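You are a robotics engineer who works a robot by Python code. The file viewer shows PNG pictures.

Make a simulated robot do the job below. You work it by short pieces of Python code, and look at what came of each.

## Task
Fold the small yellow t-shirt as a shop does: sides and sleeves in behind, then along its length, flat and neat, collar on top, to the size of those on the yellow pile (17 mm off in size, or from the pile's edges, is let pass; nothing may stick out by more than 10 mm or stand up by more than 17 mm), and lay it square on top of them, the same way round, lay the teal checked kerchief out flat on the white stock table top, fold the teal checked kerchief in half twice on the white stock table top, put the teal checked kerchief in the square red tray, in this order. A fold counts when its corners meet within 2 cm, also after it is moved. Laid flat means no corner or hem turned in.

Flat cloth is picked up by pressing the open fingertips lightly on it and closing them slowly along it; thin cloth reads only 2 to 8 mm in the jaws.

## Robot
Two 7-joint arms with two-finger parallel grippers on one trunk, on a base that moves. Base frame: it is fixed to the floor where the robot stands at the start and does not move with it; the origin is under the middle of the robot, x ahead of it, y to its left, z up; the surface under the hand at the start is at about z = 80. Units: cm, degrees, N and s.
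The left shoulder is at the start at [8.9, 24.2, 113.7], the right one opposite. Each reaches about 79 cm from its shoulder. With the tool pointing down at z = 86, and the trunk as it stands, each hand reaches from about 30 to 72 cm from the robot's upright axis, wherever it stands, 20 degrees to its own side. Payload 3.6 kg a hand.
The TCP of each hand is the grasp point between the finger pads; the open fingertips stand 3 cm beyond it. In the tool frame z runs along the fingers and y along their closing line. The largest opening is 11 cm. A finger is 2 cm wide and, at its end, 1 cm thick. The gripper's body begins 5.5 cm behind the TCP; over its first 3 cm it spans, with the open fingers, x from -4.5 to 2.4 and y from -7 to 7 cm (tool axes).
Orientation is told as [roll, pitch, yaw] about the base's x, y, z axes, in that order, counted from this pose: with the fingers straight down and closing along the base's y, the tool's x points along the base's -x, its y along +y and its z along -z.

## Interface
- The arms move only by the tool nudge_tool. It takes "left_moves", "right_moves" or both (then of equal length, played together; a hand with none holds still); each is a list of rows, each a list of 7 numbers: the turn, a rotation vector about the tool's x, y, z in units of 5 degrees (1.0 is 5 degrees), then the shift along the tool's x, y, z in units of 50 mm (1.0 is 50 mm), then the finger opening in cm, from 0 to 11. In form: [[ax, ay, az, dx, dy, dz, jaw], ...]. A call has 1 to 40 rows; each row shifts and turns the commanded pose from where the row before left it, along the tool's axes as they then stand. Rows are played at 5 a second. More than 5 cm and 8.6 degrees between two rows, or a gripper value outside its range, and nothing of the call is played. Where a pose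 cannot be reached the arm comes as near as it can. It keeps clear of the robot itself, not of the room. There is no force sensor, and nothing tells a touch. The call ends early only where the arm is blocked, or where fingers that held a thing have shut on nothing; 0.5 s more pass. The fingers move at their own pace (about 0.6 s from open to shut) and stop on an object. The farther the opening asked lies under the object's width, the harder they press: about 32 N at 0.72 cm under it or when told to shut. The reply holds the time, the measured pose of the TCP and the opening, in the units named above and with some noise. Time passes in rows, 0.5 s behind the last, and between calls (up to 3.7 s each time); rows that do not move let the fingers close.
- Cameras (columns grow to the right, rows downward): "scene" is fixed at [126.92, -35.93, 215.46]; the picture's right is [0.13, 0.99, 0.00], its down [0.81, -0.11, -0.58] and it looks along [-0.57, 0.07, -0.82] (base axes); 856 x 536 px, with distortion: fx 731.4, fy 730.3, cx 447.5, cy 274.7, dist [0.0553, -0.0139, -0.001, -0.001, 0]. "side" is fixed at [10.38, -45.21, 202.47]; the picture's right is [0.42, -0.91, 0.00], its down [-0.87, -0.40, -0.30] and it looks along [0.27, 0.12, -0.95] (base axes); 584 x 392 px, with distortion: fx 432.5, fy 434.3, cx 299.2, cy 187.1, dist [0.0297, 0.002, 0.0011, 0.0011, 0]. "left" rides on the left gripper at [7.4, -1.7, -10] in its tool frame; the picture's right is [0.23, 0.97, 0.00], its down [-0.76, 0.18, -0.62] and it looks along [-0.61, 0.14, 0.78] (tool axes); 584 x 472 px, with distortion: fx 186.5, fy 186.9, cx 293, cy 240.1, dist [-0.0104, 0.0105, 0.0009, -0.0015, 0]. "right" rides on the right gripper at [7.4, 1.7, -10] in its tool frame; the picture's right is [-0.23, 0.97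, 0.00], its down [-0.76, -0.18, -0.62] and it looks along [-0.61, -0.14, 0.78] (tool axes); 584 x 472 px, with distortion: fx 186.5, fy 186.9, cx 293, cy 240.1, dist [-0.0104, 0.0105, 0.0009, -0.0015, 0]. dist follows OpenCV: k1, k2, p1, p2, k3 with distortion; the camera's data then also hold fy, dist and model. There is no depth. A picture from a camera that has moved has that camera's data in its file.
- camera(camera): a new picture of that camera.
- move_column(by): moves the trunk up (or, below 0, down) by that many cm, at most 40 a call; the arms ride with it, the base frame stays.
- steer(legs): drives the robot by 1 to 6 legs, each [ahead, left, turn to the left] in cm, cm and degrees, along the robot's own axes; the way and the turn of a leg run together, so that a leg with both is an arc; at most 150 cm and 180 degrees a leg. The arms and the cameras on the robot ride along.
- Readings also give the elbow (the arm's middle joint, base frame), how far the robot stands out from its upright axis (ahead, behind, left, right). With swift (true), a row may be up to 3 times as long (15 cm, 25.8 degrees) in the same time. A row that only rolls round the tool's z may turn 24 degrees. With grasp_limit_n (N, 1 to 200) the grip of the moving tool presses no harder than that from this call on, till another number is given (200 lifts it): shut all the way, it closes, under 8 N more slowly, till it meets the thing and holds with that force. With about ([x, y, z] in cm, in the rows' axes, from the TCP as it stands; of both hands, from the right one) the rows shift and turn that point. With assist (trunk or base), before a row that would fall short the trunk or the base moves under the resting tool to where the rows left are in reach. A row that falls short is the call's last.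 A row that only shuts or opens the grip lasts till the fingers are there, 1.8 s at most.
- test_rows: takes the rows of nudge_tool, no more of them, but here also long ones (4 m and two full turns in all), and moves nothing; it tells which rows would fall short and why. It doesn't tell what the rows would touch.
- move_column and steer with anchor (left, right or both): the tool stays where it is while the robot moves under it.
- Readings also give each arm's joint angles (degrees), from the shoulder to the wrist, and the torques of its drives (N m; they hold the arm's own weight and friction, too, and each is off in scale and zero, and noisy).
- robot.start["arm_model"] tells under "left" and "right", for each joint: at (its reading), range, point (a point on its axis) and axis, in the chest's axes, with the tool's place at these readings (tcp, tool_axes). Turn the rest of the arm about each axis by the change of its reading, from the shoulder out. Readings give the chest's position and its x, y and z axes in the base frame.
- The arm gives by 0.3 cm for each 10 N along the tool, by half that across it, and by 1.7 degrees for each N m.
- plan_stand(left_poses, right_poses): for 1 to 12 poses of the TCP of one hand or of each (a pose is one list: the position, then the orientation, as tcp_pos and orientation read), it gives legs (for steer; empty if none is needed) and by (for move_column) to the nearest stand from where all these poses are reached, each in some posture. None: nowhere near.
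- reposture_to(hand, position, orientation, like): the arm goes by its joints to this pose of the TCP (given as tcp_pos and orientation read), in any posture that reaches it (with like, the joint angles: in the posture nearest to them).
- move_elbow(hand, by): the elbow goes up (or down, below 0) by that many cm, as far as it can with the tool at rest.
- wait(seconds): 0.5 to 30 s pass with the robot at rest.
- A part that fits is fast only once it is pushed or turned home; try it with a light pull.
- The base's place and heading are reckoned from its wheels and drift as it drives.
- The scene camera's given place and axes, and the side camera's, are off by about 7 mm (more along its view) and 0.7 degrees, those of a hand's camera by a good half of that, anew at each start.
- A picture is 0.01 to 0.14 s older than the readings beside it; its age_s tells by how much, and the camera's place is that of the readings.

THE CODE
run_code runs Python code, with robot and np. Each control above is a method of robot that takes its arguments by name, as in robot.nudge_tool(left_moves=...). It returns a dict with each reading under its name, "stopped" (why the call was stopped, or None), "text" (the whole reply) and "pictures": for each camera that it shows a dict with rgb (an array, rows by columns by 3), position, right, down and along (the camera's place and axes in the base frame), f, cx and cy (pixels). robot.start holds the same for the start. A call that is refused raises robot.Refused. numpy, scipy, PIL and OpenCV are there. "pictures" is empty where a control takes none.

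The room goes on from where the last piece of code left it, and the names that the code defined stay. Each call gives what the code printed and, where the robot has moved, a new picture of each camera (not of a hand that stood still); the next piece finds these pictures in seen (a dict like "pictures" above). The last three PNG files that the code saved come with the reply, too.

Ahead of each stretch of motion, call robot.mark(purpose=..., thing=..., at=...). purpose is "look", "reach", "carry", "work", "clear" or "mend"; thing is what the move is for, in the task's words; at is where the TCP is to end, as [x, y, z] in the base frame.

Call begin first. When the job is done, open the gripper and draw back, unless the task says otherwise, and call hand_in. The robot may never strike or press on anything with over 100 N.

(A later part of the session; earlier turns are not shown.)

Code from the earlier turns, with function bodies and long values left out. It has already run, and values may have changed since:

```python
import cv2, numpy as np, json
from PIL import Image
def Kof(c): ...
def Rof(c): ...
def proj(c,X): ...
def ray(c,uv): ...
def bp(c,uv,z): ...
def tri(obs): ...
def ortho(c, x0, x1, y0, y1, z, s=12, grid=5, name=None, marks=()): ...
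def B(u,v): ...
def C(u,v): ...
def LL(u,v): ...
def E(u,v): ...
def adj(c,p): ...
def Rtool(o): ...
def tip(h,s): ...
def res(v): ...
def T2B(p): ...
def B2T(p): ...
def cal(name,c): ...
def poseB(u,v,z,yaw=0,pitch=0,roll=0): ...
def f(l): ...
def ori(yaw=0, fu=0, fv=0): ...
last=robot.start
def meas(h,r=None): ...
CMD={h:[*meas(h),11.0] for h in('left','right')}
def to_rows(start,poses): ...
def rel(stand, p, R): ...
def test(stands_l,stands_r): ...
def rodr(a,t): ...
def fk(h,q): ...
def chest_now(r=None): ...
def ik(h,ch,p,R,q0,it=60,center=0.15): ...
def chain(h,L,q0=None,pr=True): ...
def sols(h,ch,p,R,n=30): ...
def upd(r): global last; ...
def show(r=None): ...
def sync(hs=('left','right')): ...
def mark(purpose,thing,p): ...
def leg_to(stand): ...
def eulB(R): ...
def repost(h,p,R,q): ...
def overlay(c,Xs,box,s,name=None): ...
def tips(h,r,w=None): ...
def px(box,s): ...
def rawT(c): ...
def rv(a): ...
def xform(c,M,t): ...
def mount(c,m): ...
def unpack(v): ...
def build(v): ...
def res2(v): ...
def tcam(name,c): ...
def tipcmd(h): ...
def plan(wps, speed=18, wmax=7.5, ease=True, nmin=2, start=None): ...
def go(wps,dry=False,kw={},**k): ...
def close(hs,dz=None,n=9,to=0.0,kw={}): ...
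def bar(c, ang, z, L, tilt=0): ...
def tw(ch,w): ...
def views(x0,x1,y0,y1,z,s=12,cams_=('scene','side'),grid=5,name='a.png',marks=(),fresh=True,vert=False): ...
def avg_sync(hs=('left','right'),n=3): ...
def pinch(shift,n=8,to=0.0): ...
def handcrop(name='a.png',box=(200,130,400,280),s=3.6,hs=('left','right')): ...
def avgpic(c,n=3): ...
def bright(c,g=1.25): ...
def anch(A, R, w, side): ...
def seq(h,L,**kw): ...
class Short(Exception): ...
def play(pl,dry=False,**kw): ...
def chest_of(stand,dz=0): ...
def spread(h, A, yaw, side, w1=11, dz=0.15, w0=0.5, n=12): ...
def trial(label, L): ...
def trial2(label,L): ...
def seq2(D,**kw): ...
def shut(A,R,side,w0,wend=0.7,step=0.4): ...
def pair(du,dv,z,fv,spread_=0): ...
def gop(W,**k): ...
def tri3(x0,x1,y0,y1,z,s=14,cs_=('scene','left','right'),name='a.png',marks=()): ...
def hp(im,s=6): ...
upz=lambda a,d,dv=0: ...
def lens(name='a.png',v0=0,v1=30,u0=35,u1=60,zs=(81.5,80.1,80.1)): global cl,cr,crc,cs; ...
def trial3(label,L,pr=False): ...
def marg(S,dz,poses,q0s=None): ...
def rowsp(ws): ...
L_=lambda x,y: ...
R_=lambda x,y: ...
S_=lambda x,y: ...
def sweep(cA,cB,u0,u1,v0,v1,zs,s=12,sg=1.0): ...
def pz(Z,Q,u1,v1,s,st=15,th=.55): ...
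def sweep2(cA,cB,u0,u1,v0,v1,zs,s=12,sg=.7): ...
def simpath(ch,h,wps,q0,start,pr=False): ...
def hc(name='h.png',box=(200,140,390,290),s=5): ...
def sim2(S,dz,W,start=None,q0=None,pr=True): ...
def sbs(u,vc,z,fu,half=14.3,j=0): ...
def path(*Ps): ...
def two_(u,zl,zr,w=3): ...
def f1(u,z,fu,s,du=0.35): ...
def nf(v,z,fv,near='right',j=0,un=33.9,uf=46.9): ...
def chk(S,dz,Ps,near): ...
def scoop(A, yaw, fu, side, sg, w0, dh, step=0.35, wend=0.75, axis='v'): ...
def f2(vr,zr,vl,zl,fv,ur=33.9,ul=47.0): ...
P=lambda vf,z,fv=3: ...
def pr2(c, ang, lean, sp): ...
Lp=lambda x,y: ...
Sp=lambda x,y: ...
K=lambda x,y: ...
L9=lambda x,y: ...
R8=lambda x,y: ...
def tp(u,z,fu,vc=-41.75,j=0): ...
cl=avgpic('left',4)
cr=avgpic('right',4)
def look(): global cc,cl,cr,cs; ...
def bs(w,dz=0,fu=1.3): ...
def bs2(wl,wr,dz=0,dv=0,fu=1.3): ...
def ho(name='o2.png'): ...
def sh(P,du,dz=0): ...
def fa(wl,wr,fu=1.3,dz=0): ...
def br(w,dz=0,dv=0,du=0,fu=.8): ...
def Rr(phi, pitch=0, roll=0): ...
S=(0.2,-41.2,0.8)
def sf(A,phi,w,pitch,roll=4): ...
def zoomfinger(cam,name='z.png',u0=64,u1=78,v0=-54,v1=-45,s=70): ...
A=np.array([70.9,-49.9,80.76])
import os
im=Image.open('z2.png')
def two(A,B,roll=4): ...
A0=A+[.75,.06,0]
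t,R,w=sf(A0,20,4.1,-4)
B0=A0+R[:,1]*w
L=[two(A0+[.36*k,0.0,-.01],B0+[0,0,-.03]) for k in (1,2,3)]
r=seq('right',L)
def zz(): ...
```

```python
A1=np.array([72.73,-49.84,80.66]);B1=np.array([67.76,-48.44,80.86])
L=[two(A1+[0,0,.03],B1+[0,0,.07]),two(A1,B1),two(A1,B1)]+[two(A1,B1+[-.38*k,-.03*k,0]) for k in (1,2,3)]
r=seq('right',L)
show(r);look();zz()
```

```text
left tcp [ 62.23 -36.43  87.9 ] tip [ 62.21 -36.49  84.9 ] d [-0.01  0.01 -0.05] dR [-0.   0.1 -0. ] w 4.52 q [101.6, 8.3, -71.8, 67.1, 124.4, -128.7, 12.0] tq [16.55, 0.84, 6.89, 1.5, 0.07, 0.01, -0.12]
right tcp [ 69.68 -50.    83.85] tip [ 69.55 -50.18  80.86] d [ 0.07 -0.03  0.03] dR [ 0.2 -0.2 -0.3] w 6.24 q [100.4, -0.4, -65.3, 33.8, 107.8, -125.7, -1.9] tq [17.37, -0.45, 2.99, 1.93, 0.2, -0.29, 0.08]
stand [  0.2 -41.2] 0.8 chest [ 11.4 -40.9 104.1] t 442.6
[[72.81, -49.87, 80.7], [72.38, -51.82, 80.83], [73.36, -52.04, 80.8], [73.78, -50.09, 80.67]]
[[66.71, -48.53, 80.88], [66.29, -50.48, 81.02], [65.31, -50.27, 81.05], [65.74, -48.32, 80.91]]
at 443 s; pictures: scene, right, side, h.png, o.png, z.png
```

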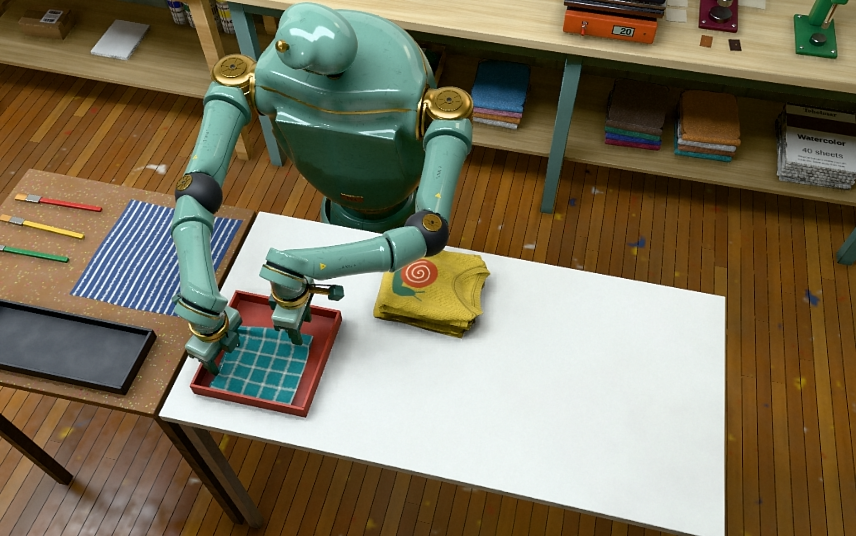

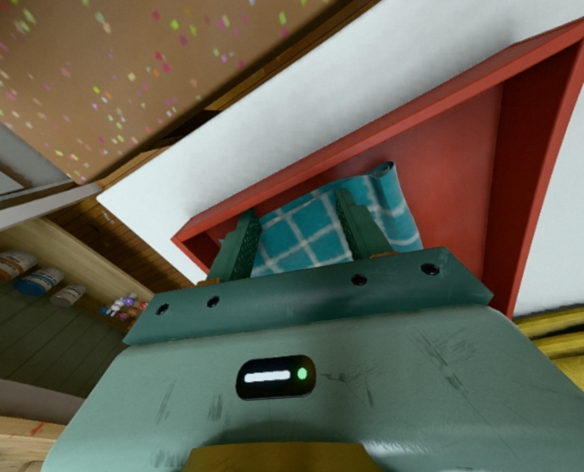

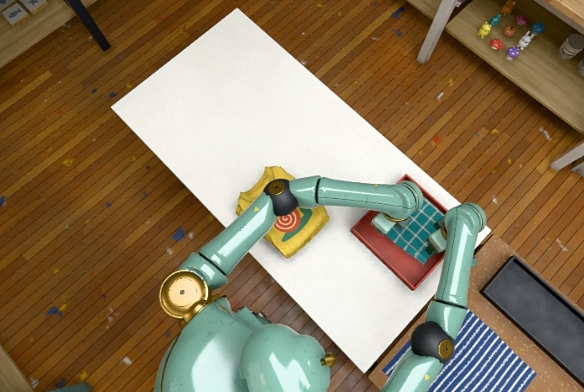

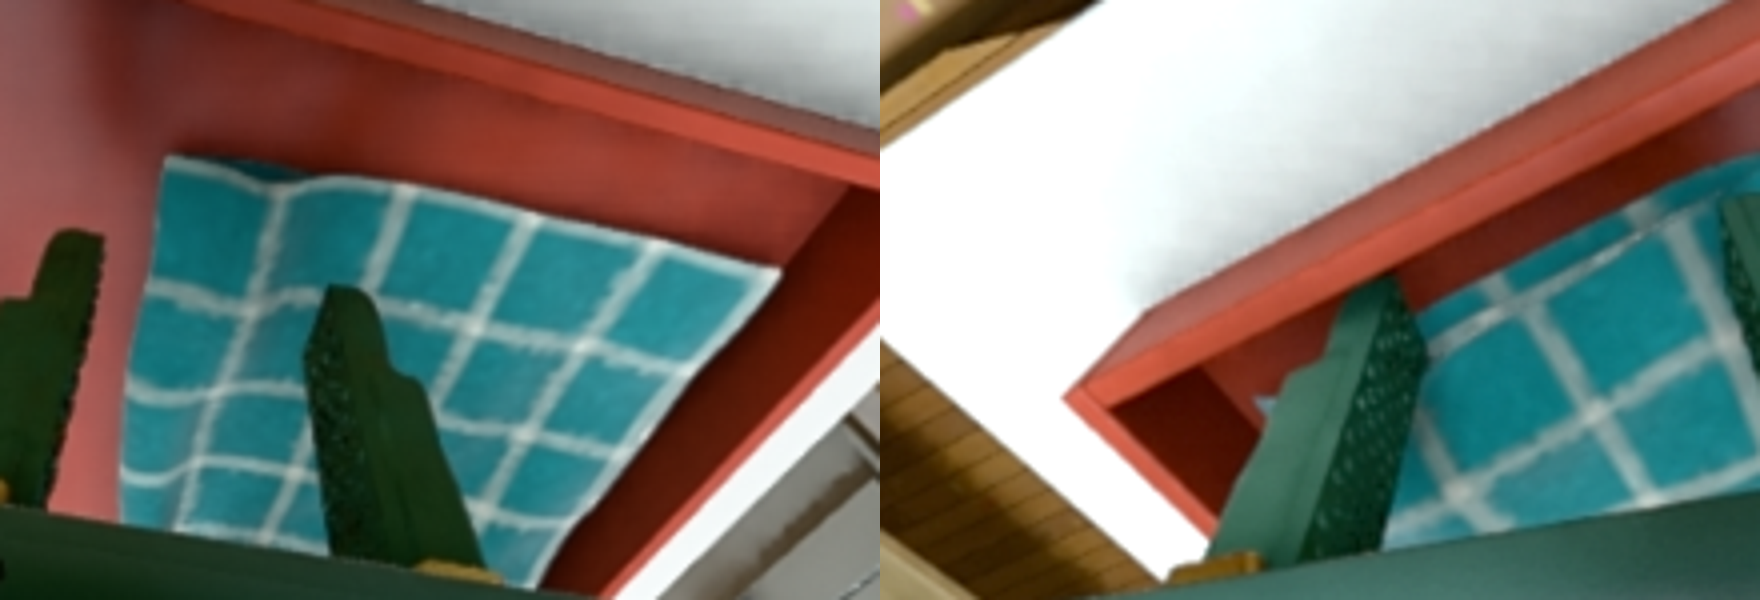

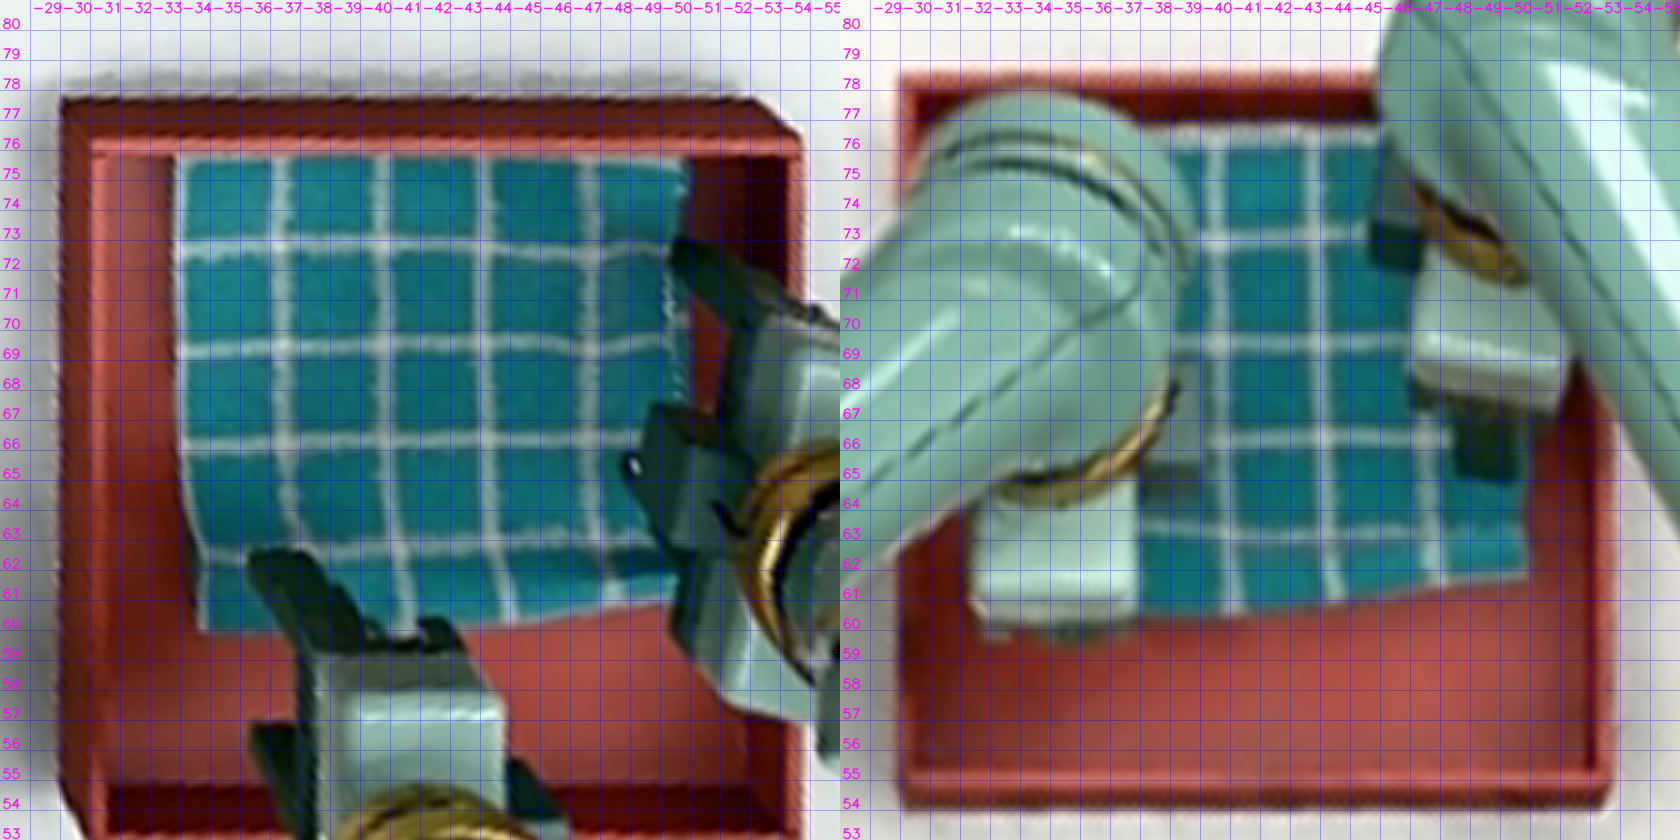

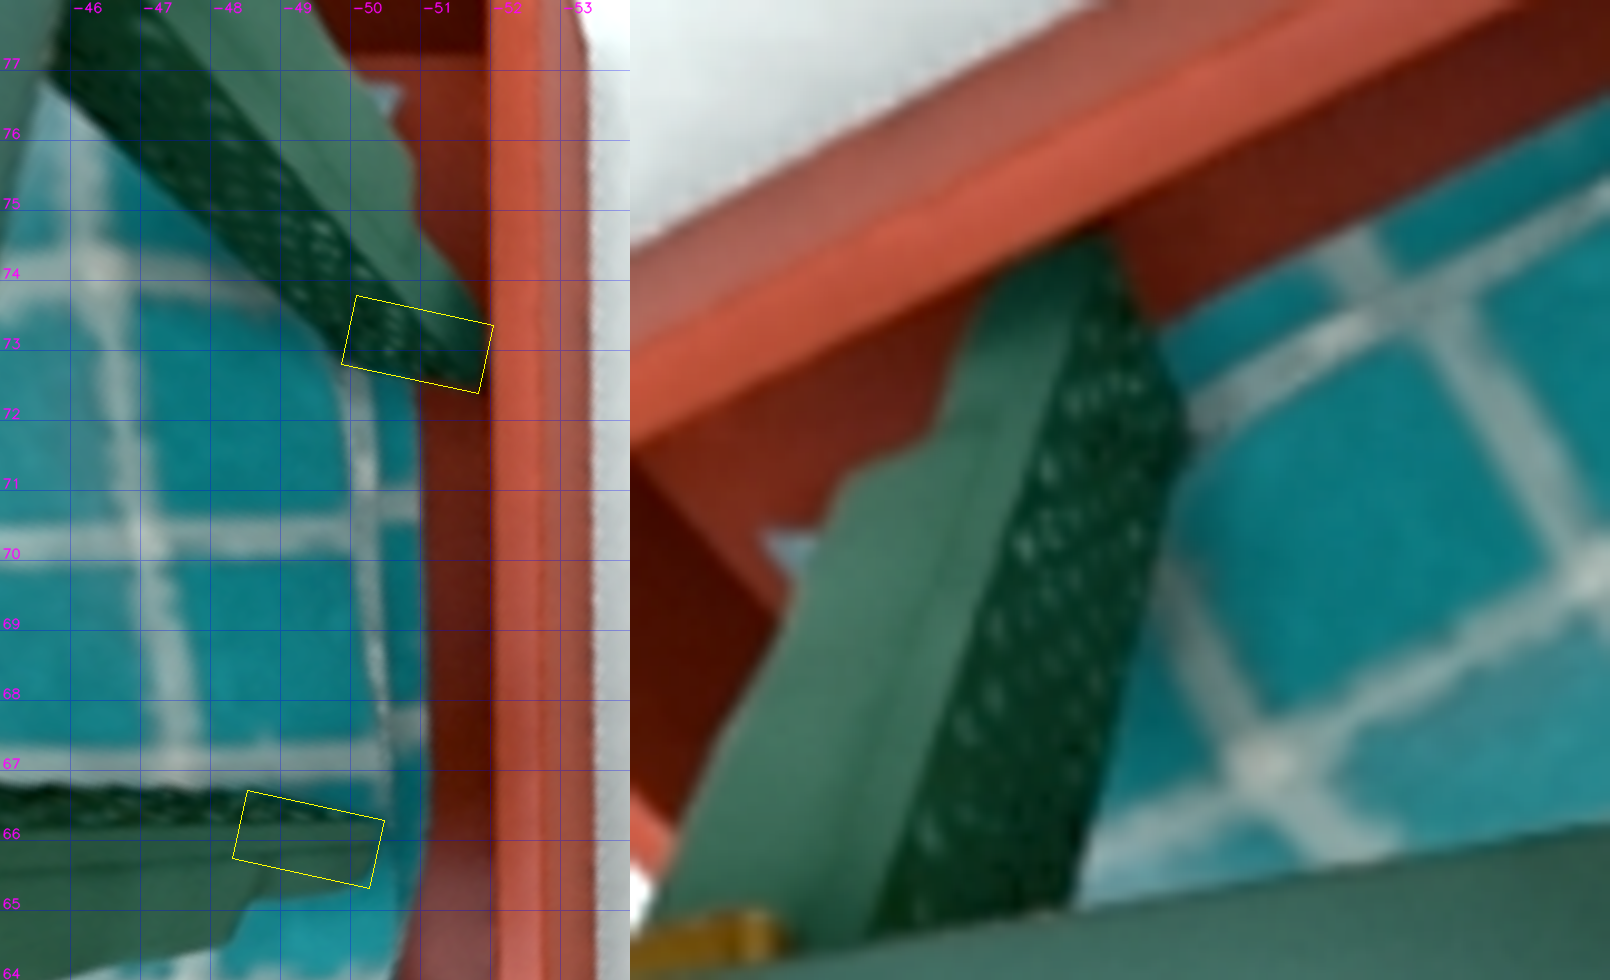

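```python
t0=tipcmd('right');R0=CMD['right'][1]
mark('clear','teal checked kerchief',(63.5,-48.5,87.5))
r=go({'right':[(t0+[0,0,1.0],R0,6.2),(t0+[-.6,.2,2.6],Rr(10,-1,3),5.2),(np.array([63.3,-48.4,84.3]),Rr(0,0,0),3.0)]},speed=8)
show(r);look();ho()
```

```text
left tcp [ 62.24 -36.44  87.9 ] tip [ 62.22 -36.49  84.9 ] d [ 0.    0.   -0.05] dR [-0.   0.1 -0. ] w 4.52 q [101.7, 8.3, -71.8, 67.1, 124.4, -128.7, 12.0] tq [17.23, 0.72, 7.64, 1.87, 0.05, -0.06, -0.08]
right tcp [ 63.33 -48.44  87.16] tip [ 63.32 -48.44  84.16] d [ 0.03 -0.04 -0.14] dR [ 0.1  0.2 -0.2] w 3.14 q [97.6, 13.1, -66.2, 69.9, 123.0, -134.9, 13.6] tq [18.49, -1.21, 5.81, 0.99, 0.1, -0.18, 0.11]
stand [  0.2 -41.2] 0.8 chest [ 11.4 -40.9 104.1] t 444.7
at 445 s; pictures: scene, right, side, h.png, o.png, o2.png
```

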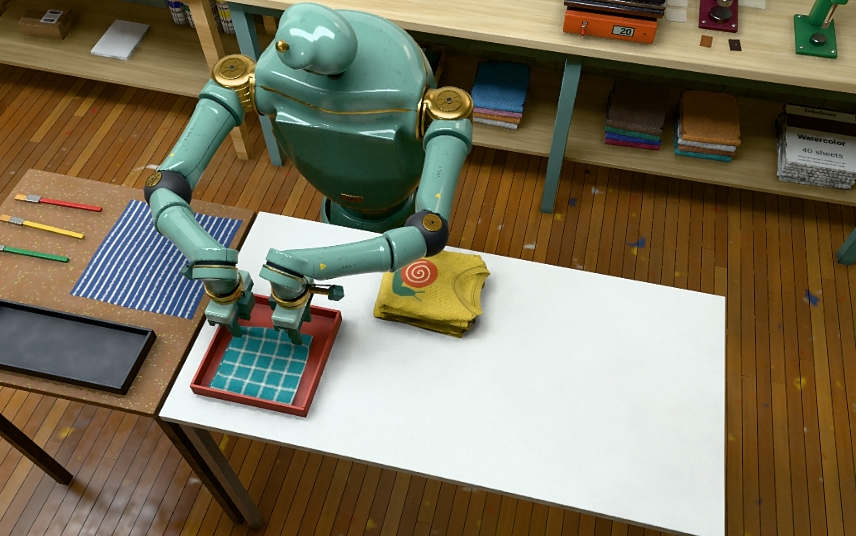

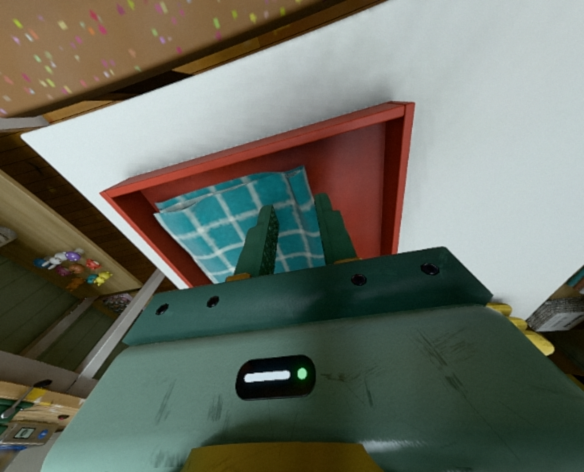

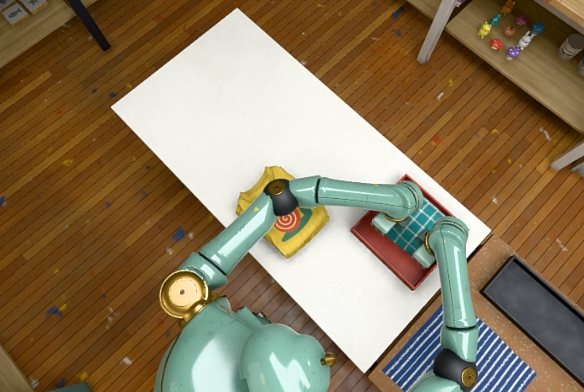

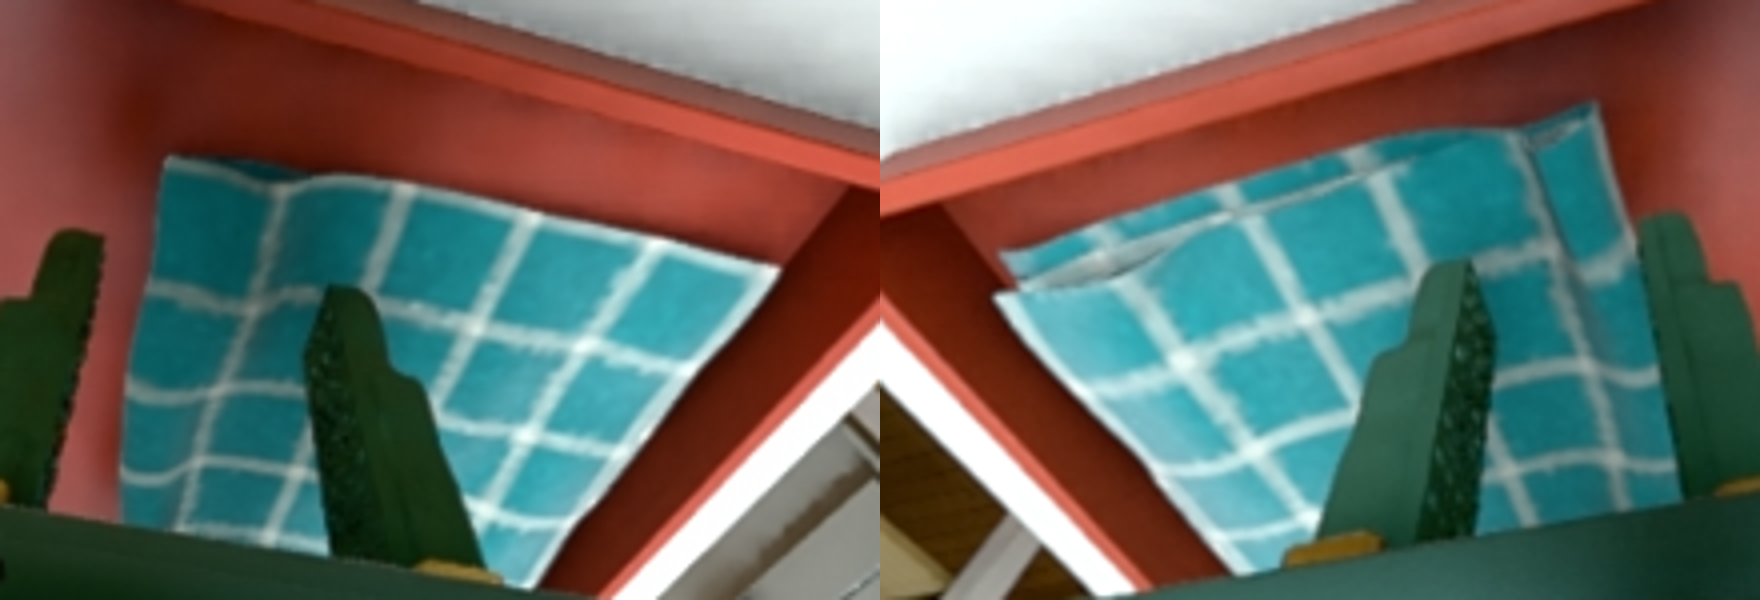

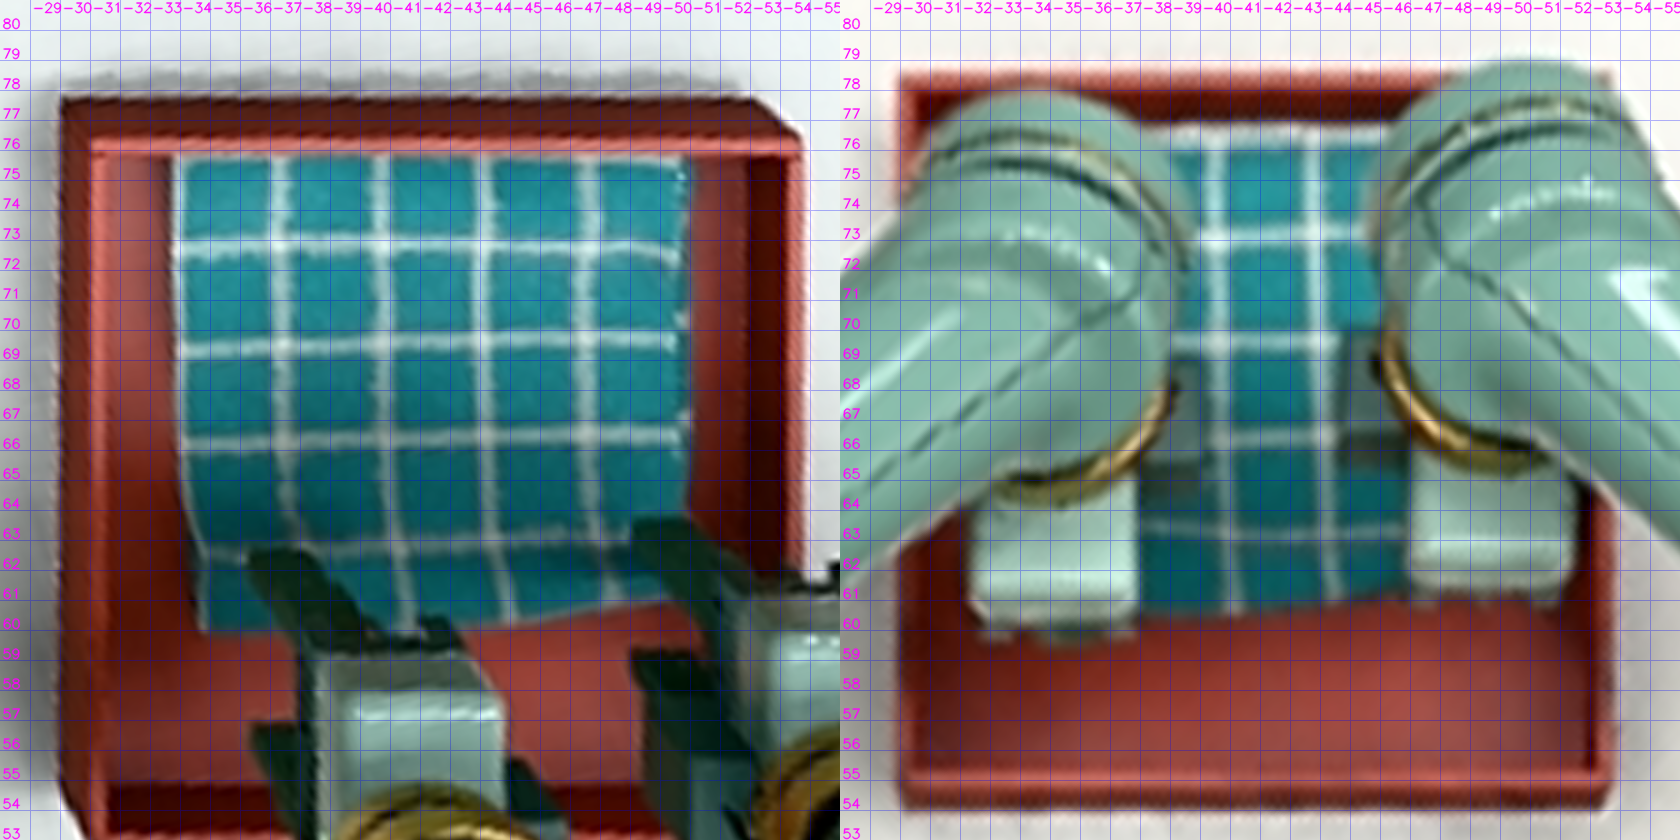

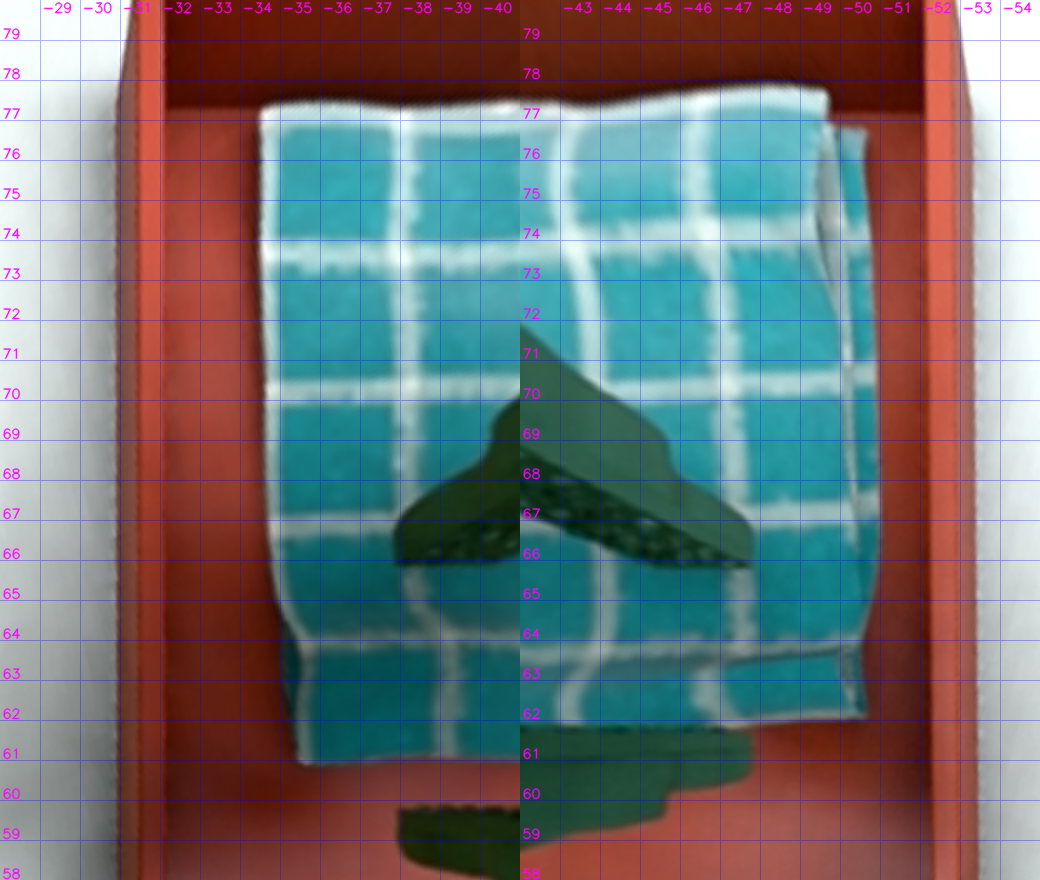

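```python
def pinF(w,z,dn,u=66.6,v=-47.9):
    return anch((u,v,z),ori(90,-np.degrees(np.arcsin(dn/(w+.5))),1),w,-1)
mark('work','teal checked kerchief',(63.7,-47.9,84))
L=[pinF(2.3,83.5,.1,u=66.0),pinF(1.6,82.6,.1,u=66.5),pinF(1.4,81.7,.12),pinF(1.4,81.1,.14),pinF(1.4,80.88,.14),pinF(1.4,80.86,.14)]
L+=[pinF(w,80.86,min(.14+.05*k,.24)) for k,w in enumerate(np.arange(1.8,5.5,.5))]
r=seq('right',L)
show(r);look();ho()
```

```text
left tcp [ 62.22 -36.44  87.92] tip [ 62.2  -36.49  84.92] d [-0.02  0.   -0.03] dR [-0.   0.1 -0. ] w 4.52 q [101.7, 8.3, -71.8, 67.1, 124.4, -128.7, 12.0] tq [16.54, 0.42, 7.12, 1.56, 0.04, -0.01, -0.09]
right tcp [ 64.16 -47.94  84.05] tip [ 64.05 -47.9   81.05] d [0.09 0.01 0.08] dR [-0.2 -0.2 -0.2] w 5.31 q [94.2, 10.4, -64.6, 64.0, 117.8, -132.0, 7.6] tq [15.48, -0.78, 4.52, 1.96, 0.4, -0.02, 0.09]
stand [  0.2 -41.2] 0.8 chest [ 11.3 -40.9 104.1] t 448.0
at 448 s; pictures: scene, right, side, h.png, o.png, o2.png
```

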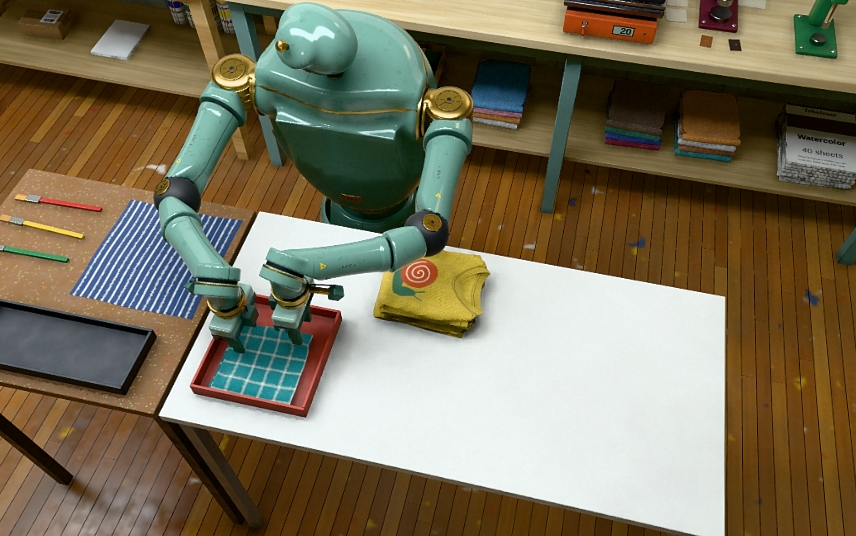

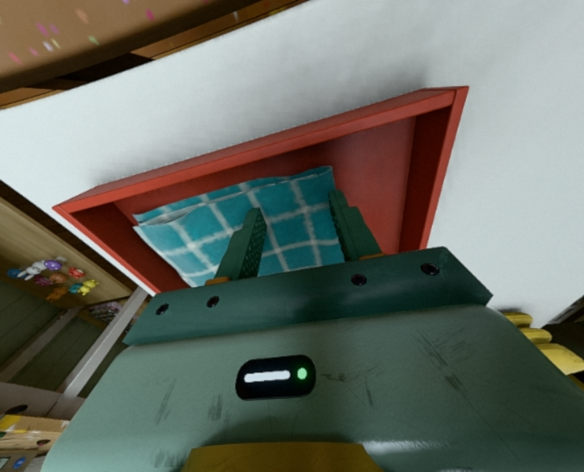

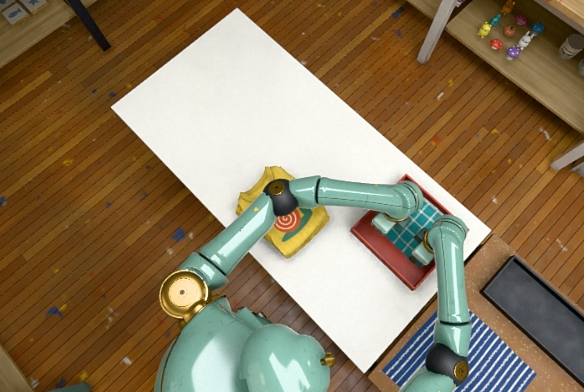

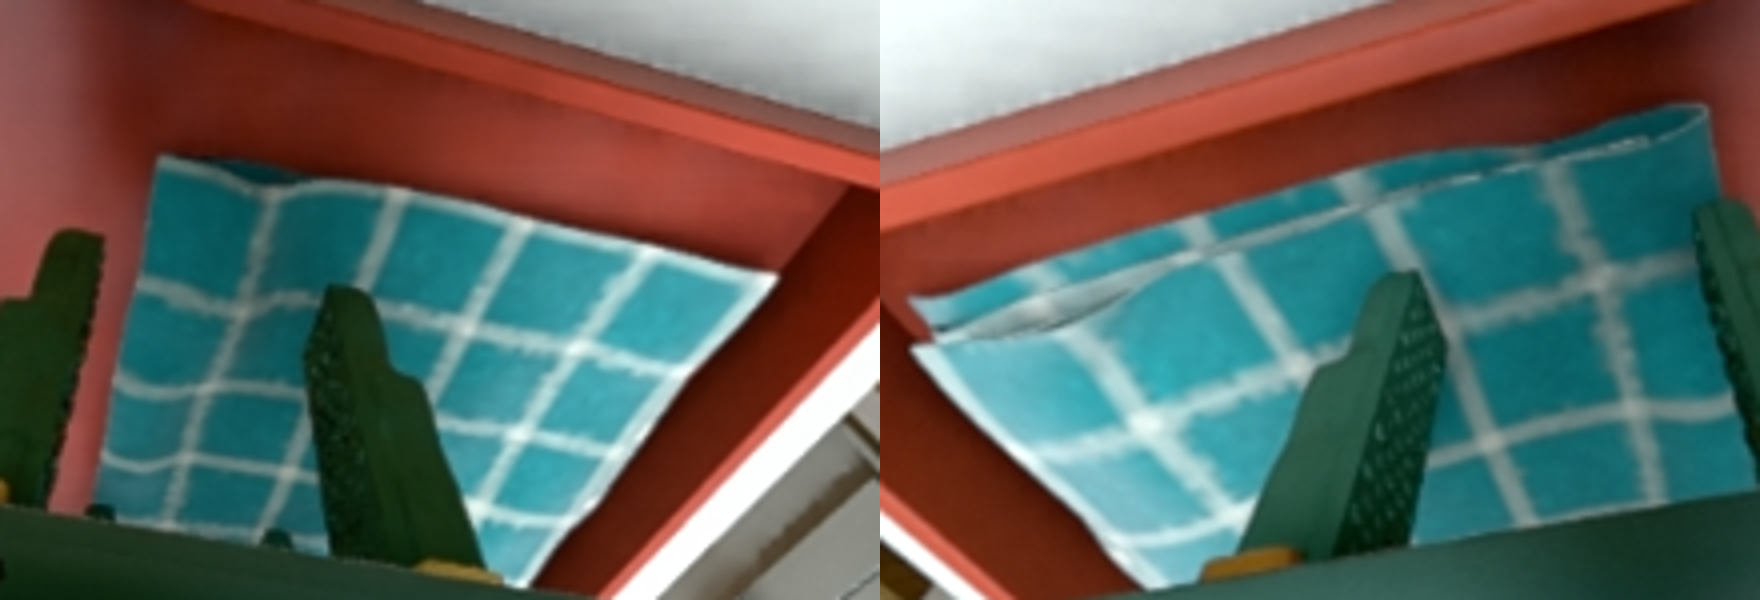

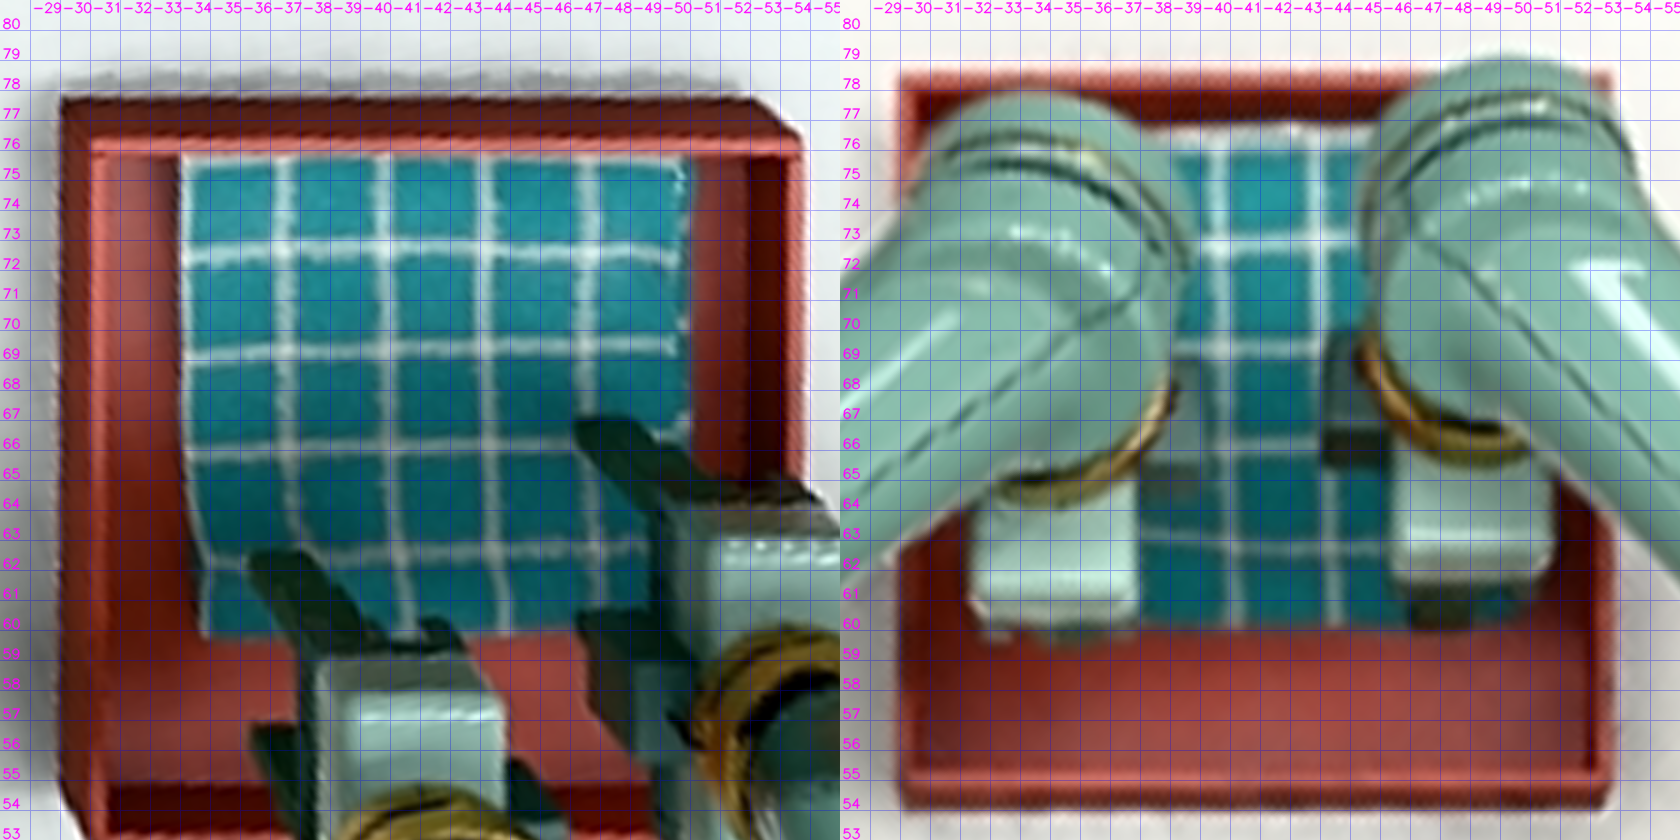

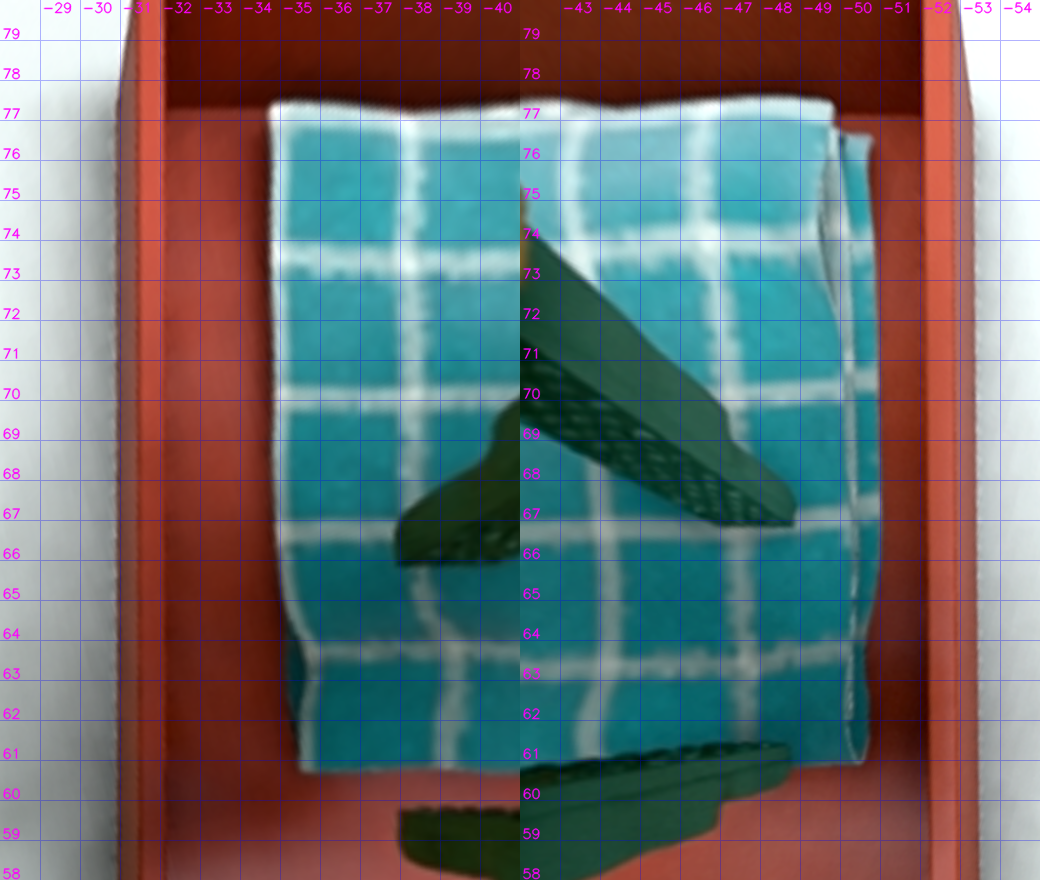

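```python
tl=tipcmd('left');tr=tipcmd('right');Rl=CMD['left'][1];Rr_=CMD['right'][1]
W={'left':[(tl+[0,0,.3],Rl,4.6),(tl+[-.3,.2,1.5],ori(-90,2,-1),5.5),(np.array([60.5,-35.3,90.]),ori(-88,12,0),7),(np.array([55,-32.5,94.]),ori(-84,27,0),8)],
   'right':[(tr+[0,0,1.5],Rr_,5.3),(tr+[-.5,-.2,4.5],ori(90,1,1),6),(np.array([61,-49.3,89.5]),ori(88,12,0),7),(np.array([55,-52.5,94.]),ori(84,27,0),8)]}
sim2(S,-10,W)
for h in W:
    t,R,_=W[h][-1]
    print(h,ik(h,chest_of(S,-10),t-3*R[:,2],R,np.array(last[h+'_joint angles'],float),it=60)[2:])
```

```text
left [ 116.   28.  -80.  115.  117. -120.   41.] mg 29 err 0.0 q4 78.0 115.0
    right [ 115.   35.  -78.  119.  118. -122.   40.] mg 25 err 0.0 q4 68.0 119.0
left (np.float64(28.99845458104093), array([ 41.11507975,  -4.28252817, 108.37662816]))
right (np.float64(24.77001722764517), array([ 40.65631089, -80.36614189, 107.07960777]))
at 448 s; pictures: none, as the robot has not moved
```

```python
mark('clear','teal checked kerchief',(53.6,-52.5,96.7))
r=go(W,speed=14)
show(r);look()
Image.fromarray(np.hstack([ortho(cl,56,80,-55,-29,80.6,30,1),ortho(bright(cr),56,80,-55,-29,80.8,30,1)])).save('o2.png')
```

```text
left tcp [ 53.67 -32.49  96.63] tip [ 55.01 -32.5   93.95] d [ 0.03  0.01 -0.04] dR [-0.2  0.4  0. ] w 8.02 q [113.1, 27.3, -76.3, 114.9, 117.8, -124.9, 43.0] tq [13.61, 0.77, 8.26, -1.47, -0.24, -0.3, -0.12]
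right tcp [ 53.68 -52.48  96.62] tip [ 55.04 -52.49  93.95] d [ 0.04  0.02 -0.05] dR [-0.  -0.  -0.5] w 8.02 q [108.3, 33.8, -70.5, 119.4, 120.4, -131.7, 44.9] tq [14.04, -1.03, 6.52, -1.62, -0.32, -0.39, 0.02]
stand [  0.2 -41.2] 0.8 chest [ 11.3 -40.9 104.1] t 450.3
at 450 s; pictures: scene, right, left, side, h.png, o.png, o2.png
```

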